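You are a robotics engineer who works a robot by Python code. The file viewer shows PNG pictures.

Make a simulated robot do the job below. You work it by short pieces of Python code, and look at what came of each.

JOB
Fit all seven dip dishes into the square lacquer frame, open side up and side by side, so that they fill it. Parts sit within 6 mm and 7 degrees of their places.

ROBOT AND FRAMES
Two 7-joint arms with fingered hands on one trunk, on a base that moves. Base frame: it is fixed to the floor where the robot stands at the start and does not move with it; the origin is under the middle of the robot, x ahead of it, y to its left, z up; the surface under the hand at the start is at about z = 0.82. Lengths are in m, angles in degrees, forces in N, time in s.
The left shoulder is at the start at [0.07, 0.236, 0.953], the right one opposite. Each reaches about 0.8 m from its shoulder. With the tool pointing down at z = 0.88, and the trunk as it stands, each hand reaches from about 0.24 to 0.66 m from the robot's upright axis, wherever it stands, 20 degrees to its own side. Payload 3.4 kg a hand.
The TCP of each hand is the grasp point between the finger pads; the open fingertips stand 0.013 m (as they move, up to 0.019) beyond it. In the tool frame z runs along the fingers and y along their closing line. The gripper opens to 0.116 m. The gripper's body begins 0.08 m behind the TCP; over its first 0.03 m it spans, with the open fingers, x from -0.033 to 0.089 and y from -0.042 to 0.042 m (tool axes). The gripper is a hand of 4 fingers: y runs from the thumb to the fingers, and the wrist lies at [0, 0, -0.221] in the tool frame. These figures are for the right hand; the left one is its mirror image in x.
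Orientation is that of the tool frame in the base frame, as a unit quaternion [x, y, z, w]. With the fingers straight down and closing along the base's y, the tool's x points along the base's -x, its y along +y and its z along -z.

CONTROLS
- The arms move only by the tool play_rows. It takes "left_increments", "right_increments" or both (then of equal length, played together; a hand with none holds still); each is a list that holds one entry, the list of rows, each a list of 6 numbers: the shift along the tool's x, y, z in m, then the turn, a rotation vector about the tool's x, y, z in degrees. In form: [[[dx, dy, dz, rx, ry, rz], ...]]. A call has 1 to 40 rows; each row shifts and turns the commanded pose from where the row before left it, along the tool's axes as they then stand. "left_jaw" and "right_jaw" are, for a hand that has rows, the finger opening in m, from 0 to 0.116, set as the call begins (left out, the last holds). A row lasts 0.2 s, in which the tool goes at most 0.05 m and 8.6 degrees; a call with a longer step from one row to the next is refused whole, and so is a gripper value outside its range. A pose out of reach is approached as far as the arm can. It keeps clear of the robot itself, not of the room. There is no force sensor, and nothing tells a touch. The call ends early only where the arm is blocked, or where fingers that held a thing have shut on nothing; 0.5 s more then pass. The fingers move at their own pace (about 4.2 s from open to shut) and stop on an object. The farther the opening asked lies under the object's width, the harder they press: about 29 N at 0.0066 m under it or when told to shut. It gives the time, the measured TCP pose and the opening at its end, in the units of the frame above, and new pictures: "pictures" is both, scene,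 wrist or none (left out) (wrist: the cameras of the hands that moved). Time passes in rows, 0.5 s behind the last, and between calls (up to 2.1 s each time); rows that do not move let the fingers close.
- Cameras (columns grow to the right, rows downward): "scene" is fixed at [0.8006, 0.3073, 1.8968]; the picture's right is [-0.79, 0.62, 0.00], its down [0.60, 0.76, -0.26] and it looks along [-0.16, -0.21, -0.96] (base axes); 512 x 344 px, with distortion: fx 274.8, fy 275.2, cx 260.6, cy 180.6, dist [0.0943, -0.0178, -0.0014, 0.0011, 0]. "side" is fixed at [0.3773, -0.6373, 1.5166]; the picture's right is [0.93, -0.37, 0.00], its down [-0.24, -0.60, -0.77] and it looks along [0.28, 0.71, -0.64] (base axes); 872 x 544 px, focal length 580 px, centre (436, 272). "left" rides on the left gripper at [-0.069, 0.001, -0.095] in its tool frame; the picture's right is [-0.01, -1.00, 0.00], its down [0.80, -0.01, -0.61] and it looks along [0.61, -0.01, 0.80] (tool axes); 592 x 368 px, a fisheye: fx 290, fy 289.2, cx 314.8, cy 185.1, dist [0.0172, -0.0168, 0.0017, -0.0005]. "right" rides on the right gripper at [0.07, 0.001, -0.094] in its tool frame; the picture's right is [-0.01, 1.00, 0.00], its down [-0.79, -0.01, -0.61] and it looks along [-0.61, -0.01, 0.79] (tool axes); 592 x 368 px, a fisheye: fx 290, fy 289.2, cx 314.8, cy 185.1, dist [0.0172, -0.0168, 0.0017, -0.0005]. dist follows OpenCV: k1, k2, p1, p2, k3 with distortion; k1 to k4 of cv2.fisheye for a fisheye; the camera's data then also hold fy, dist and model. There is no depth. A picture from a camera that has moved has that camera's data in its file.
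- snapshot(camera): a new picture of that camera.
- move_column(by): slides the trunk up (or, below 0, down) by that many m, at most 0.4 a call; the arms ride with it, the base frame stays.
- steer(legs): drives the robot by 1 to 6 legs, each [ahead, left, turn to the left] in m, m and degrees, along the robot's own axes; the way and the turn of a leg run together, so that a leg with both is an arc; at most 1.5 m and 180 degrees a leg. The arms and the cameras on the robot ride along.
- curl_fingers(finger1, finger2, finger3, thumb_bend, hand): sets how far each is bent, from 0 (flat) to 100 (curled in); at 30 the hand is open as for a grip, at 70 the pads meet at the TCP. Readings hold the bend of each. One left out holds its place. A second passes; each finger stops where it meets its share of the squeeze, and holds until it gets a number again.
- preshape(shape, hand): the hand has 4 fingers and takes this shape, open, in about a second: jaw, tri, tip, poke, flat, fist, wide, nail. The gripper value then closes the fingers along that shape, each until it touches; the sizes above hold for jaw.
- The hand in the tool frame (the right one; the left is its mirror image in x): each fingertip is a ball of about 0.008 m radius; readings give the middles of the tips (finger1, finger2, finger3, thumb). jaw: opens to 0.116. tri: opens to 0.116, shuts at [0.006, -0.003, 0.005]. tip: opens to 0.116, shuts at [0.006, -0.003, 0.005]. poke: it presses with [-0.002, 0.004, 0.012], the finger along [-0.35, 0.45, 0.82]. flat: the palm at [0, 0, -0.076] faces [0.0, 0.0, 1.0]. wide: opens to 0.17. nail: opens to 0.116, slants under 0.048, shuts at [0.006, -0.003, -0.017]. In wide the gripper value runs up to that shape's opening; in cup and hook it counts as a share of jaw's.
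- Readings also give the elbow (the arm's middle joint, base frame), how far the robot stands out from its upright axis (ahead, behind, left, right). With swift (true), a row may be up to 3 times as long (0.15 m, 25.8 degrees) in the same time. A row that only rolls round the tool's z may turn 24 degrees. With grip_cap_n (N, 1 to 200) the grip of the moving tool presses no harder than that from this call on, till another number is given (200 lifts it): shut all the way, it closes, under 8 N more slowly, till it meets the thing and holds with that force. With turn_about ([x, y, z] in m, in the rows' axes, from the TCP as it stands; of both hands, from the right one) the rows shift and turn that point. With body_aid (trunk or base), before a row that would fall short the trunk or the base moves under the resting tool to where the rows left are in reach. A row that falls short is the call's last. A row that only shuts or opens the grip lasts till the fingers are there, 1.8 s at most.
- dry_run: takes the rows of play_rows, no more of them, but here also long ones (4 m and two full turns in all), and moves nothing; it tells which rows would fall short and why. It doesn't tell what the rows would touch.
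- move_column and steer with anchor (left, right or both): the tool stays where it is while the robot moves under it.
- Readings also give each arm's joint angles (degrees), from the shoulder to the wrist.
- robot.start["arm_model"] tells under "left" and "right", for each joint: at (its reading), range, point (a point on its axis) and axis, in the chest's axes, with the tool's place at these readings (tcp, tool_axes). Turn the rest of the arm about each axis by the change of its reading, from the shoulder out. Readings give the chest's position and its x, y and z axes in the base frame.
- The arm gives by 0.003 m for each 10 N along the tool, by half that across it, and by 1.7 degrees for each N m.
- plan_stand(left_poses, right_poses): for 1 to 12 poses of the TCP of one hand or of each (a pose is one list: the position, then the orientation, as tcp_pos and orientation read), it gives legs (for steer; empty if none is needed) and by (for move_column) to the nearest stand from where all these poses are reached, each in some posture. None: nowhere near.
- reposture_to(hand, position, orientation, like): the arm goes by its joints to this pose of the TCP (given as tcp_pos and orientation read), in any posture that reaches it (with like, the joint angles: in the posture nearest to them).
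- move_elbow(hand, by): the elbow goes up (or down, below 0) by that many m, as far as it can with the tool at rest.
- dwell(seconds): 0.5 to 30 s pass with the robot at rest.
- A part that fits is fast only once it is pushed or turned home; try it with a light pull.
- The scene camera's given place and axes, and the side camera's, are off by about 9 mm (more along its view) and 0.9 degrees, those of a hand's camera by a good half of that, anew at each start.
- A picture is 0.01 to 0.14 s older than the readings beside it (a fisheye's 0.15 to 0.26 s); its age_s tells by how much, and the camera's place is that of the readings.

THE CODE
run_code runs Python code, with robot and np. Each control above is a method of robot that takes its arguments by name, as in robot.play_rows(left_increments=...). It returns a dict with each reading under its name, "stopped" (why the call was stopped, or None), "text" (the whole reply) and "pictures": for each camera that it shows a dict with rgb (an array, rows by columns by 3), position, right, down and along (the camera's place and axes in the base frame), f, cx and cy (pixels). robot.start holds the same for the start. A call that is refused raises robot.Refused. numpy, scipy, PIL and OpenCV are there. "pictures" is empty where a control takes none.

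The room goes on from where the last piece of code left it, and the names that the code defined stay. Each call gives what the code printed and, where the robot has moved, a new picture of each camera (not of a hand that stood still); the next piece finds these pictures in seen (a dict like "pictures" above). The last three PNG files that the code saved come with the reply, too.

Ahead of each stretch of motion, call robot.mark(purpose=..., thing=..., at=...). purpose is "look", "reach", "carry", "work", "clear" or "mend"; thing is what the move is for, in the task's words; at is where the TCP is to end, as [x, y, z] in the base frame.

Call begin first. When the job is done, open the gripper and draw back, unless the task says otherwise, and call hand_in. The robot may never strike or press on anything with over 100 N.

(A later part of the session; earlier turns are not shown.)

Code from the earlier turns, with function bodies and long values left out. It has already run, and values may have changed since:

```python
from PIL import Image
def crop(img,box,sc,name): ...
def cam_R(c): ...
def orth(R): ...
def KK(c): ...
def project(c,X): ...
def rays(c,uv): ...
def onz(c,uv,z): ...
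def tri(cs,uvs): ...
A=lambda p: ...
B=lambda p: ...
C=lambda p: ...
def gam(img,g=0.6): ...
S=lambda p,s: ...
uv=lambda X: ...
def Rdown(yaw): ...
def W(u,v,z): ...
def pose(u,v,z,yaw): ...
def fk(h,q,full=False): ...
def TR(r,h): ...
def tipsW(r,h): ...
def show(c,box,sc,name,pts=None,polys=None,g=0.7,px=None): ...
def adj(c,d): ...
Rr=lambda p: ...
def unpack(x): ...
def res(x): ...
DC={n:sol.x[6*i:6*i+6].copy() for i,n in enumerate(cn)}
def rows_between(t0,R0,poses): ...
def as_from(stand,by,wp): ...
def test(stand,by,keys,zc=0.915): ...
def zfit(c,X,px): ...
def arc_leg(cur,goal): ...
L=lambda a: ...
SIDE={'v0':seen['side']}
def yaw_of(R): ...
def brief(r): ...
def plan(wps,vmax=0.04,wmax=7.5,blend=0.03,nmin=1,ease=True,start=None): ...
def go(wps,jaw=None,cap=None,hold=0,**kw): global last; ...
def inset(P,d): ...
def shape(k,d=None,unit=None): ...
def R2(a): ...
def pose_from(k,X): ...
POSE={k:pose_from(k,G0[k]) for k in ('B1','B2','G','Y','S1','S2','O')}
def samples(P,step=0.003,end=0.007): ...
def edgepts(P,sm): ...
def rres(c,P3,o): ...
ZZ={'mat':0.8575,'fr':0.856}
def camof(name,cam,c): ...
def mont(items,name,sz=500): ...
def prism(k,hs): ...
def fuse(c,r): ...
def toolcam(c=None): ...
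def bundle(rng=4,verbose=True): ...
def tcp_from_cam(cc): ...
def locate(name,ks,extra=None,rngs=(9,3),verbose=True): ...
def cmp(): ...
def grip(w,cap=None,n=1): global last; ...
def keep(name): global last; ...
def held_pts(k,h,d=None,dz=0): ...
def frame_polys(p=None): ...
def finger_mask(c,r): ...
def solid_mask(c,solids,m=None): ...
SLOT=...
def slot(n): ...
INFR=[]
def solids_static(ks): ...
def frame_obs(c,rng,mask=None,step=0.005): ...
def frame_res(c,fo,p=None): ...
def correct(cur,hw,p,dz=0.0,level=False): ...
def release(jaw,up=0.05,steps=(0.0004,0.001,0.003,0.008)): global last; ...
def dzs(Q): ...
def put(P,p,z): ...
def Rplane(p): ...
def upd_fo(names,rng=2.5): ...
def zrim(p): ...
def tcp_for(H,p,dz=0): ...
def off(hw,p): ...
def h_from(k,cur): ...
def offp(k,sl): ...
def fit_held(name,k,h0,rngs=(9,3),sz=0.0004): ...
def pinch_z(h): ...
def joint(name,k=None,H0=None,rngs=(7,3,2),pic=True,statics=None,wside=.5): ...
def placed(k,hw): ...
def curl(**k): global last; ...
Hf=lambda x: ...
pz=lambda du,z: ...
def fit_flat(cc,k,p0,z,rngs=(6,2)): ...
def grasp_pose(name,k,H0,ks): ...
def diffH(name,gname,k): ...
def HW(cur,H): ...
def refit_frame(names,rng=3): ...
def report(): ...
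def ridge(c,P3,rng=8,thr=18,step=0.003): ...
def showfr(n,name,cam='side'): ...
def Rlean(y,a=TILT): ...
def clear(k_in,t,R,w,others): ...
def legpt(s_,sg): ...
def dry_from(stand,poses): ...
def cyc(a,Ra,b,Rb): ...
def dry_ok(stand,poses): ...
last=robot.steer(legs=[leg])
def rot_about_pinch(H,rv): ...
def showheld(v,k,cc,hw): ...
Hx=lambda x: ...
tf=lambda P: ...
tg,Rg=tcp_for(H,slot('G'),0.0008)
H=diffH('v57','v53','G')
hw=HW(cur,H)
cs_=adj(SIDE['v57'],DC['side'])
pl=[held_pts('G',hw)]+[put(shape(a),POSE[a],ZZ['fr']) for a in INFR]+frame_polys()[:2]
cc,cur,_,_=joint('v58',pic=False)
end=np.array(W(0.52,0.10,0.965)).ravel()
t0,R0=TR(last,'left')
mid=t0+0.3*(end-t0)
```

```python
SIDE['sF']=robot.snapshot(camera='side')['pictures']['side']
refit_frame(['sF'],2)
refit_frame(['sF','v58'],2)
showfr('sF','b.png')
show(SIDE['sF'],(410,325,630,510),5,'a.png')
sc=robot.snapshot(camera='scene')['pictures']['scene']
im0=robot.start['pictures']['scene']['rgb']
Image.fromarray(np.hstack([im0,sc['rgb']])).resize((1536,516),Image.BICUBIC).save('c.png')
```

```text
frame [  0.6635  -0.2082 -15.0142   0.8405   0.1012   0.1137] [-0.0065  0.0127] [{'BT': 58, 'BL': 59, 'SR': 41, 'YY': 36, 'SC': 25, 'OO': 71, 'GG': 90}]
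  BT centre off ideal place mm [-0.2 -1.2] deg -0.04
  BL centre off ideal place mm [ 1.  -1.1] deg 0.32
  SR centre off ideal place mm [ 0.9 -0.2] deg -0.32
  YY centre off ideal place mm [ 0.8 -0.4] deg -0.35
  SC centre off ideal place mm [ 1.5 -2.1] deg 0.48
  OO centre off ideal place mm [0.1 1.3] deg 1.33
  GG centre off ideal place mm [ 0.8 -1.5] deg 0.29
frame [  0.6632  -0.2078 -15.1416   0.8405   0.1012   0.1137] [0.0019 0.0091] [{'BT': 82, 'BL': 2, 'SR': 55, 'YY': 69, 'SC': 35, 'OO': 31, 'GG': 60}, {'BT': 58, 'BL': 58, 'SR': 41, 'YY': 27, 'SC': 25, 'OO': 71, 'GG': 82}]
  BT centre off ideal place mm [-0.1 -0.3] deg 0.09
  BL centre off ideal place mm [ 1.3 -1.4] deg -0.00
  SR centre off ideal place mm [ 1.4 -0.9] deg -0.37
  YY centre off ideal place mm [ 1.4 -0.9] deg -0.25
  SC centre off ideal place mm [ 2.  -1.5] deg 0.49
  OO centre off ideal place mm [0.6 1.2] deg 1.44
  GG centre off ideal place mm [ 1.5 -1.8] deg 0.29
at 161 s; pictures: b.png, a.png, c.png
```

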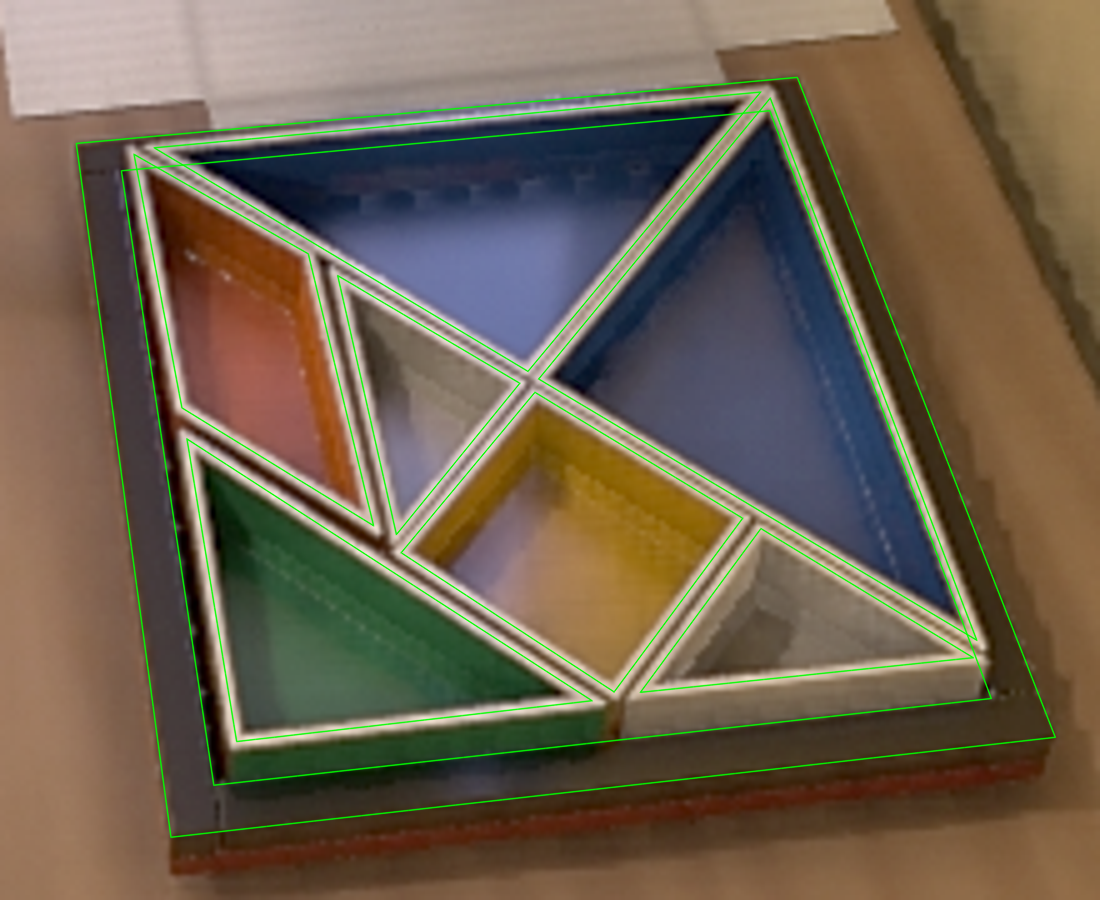

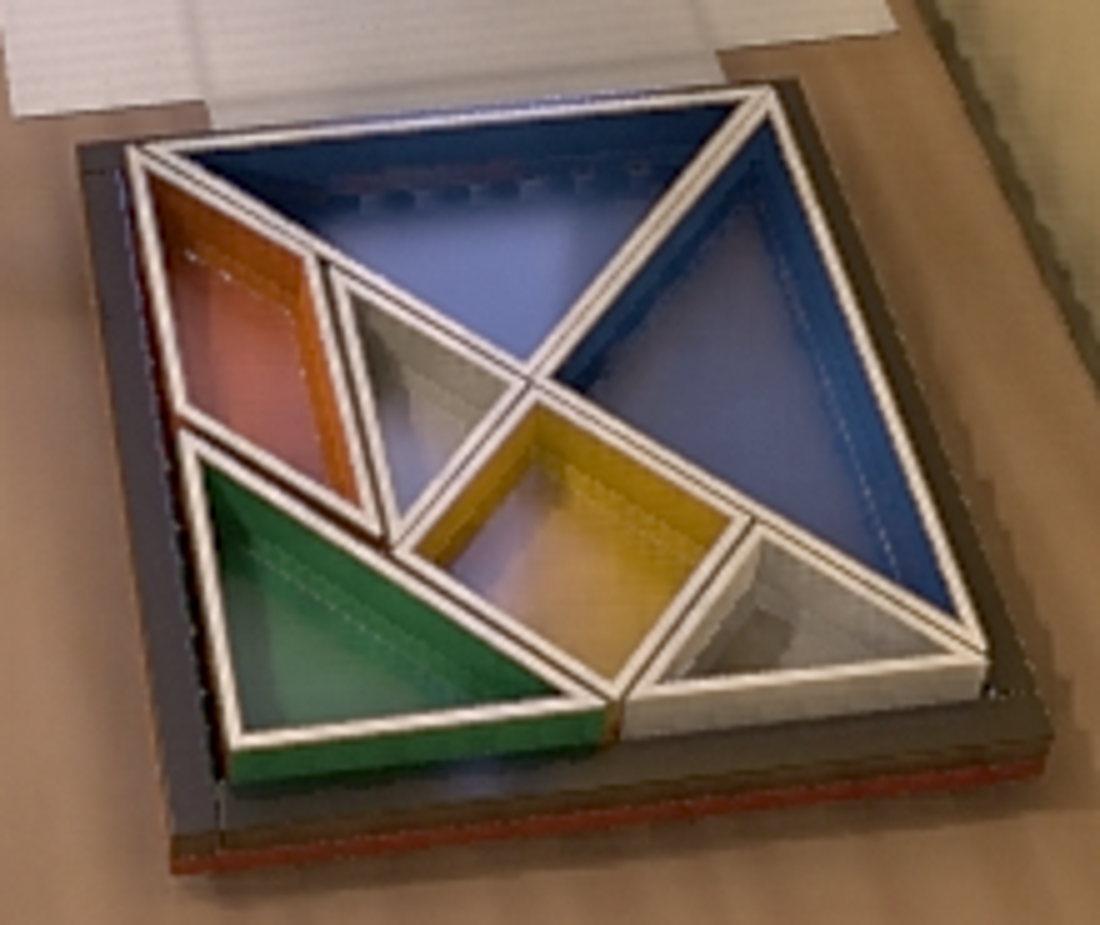

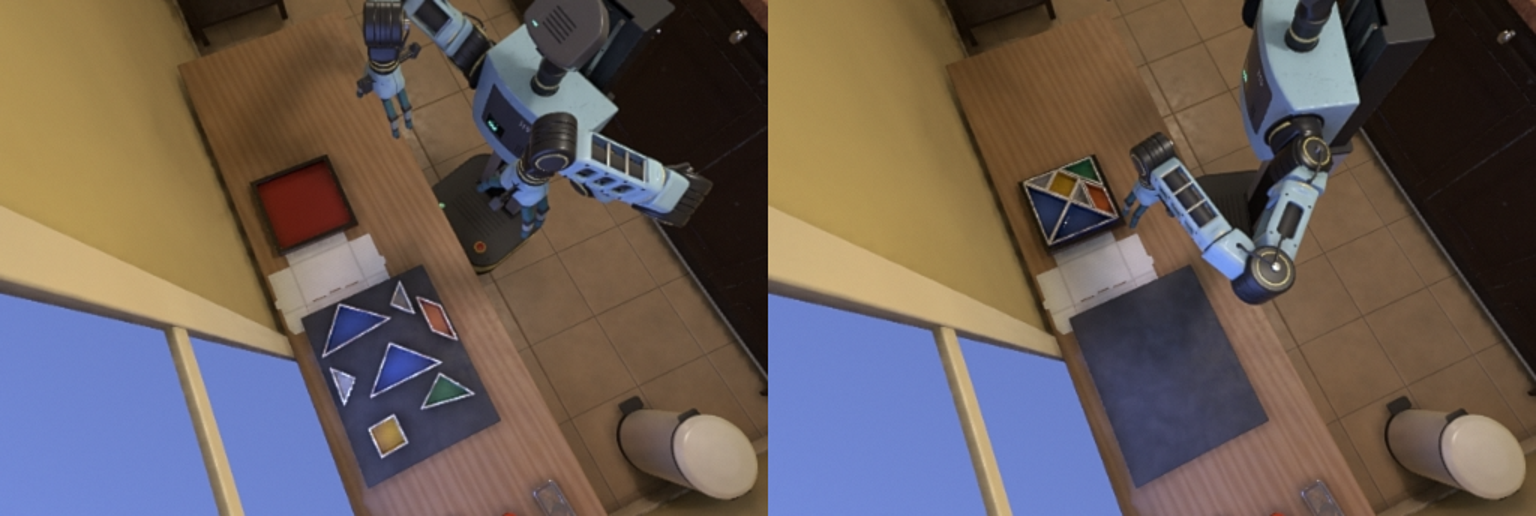

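Request:
hand_in()

```text
Handed in.
```

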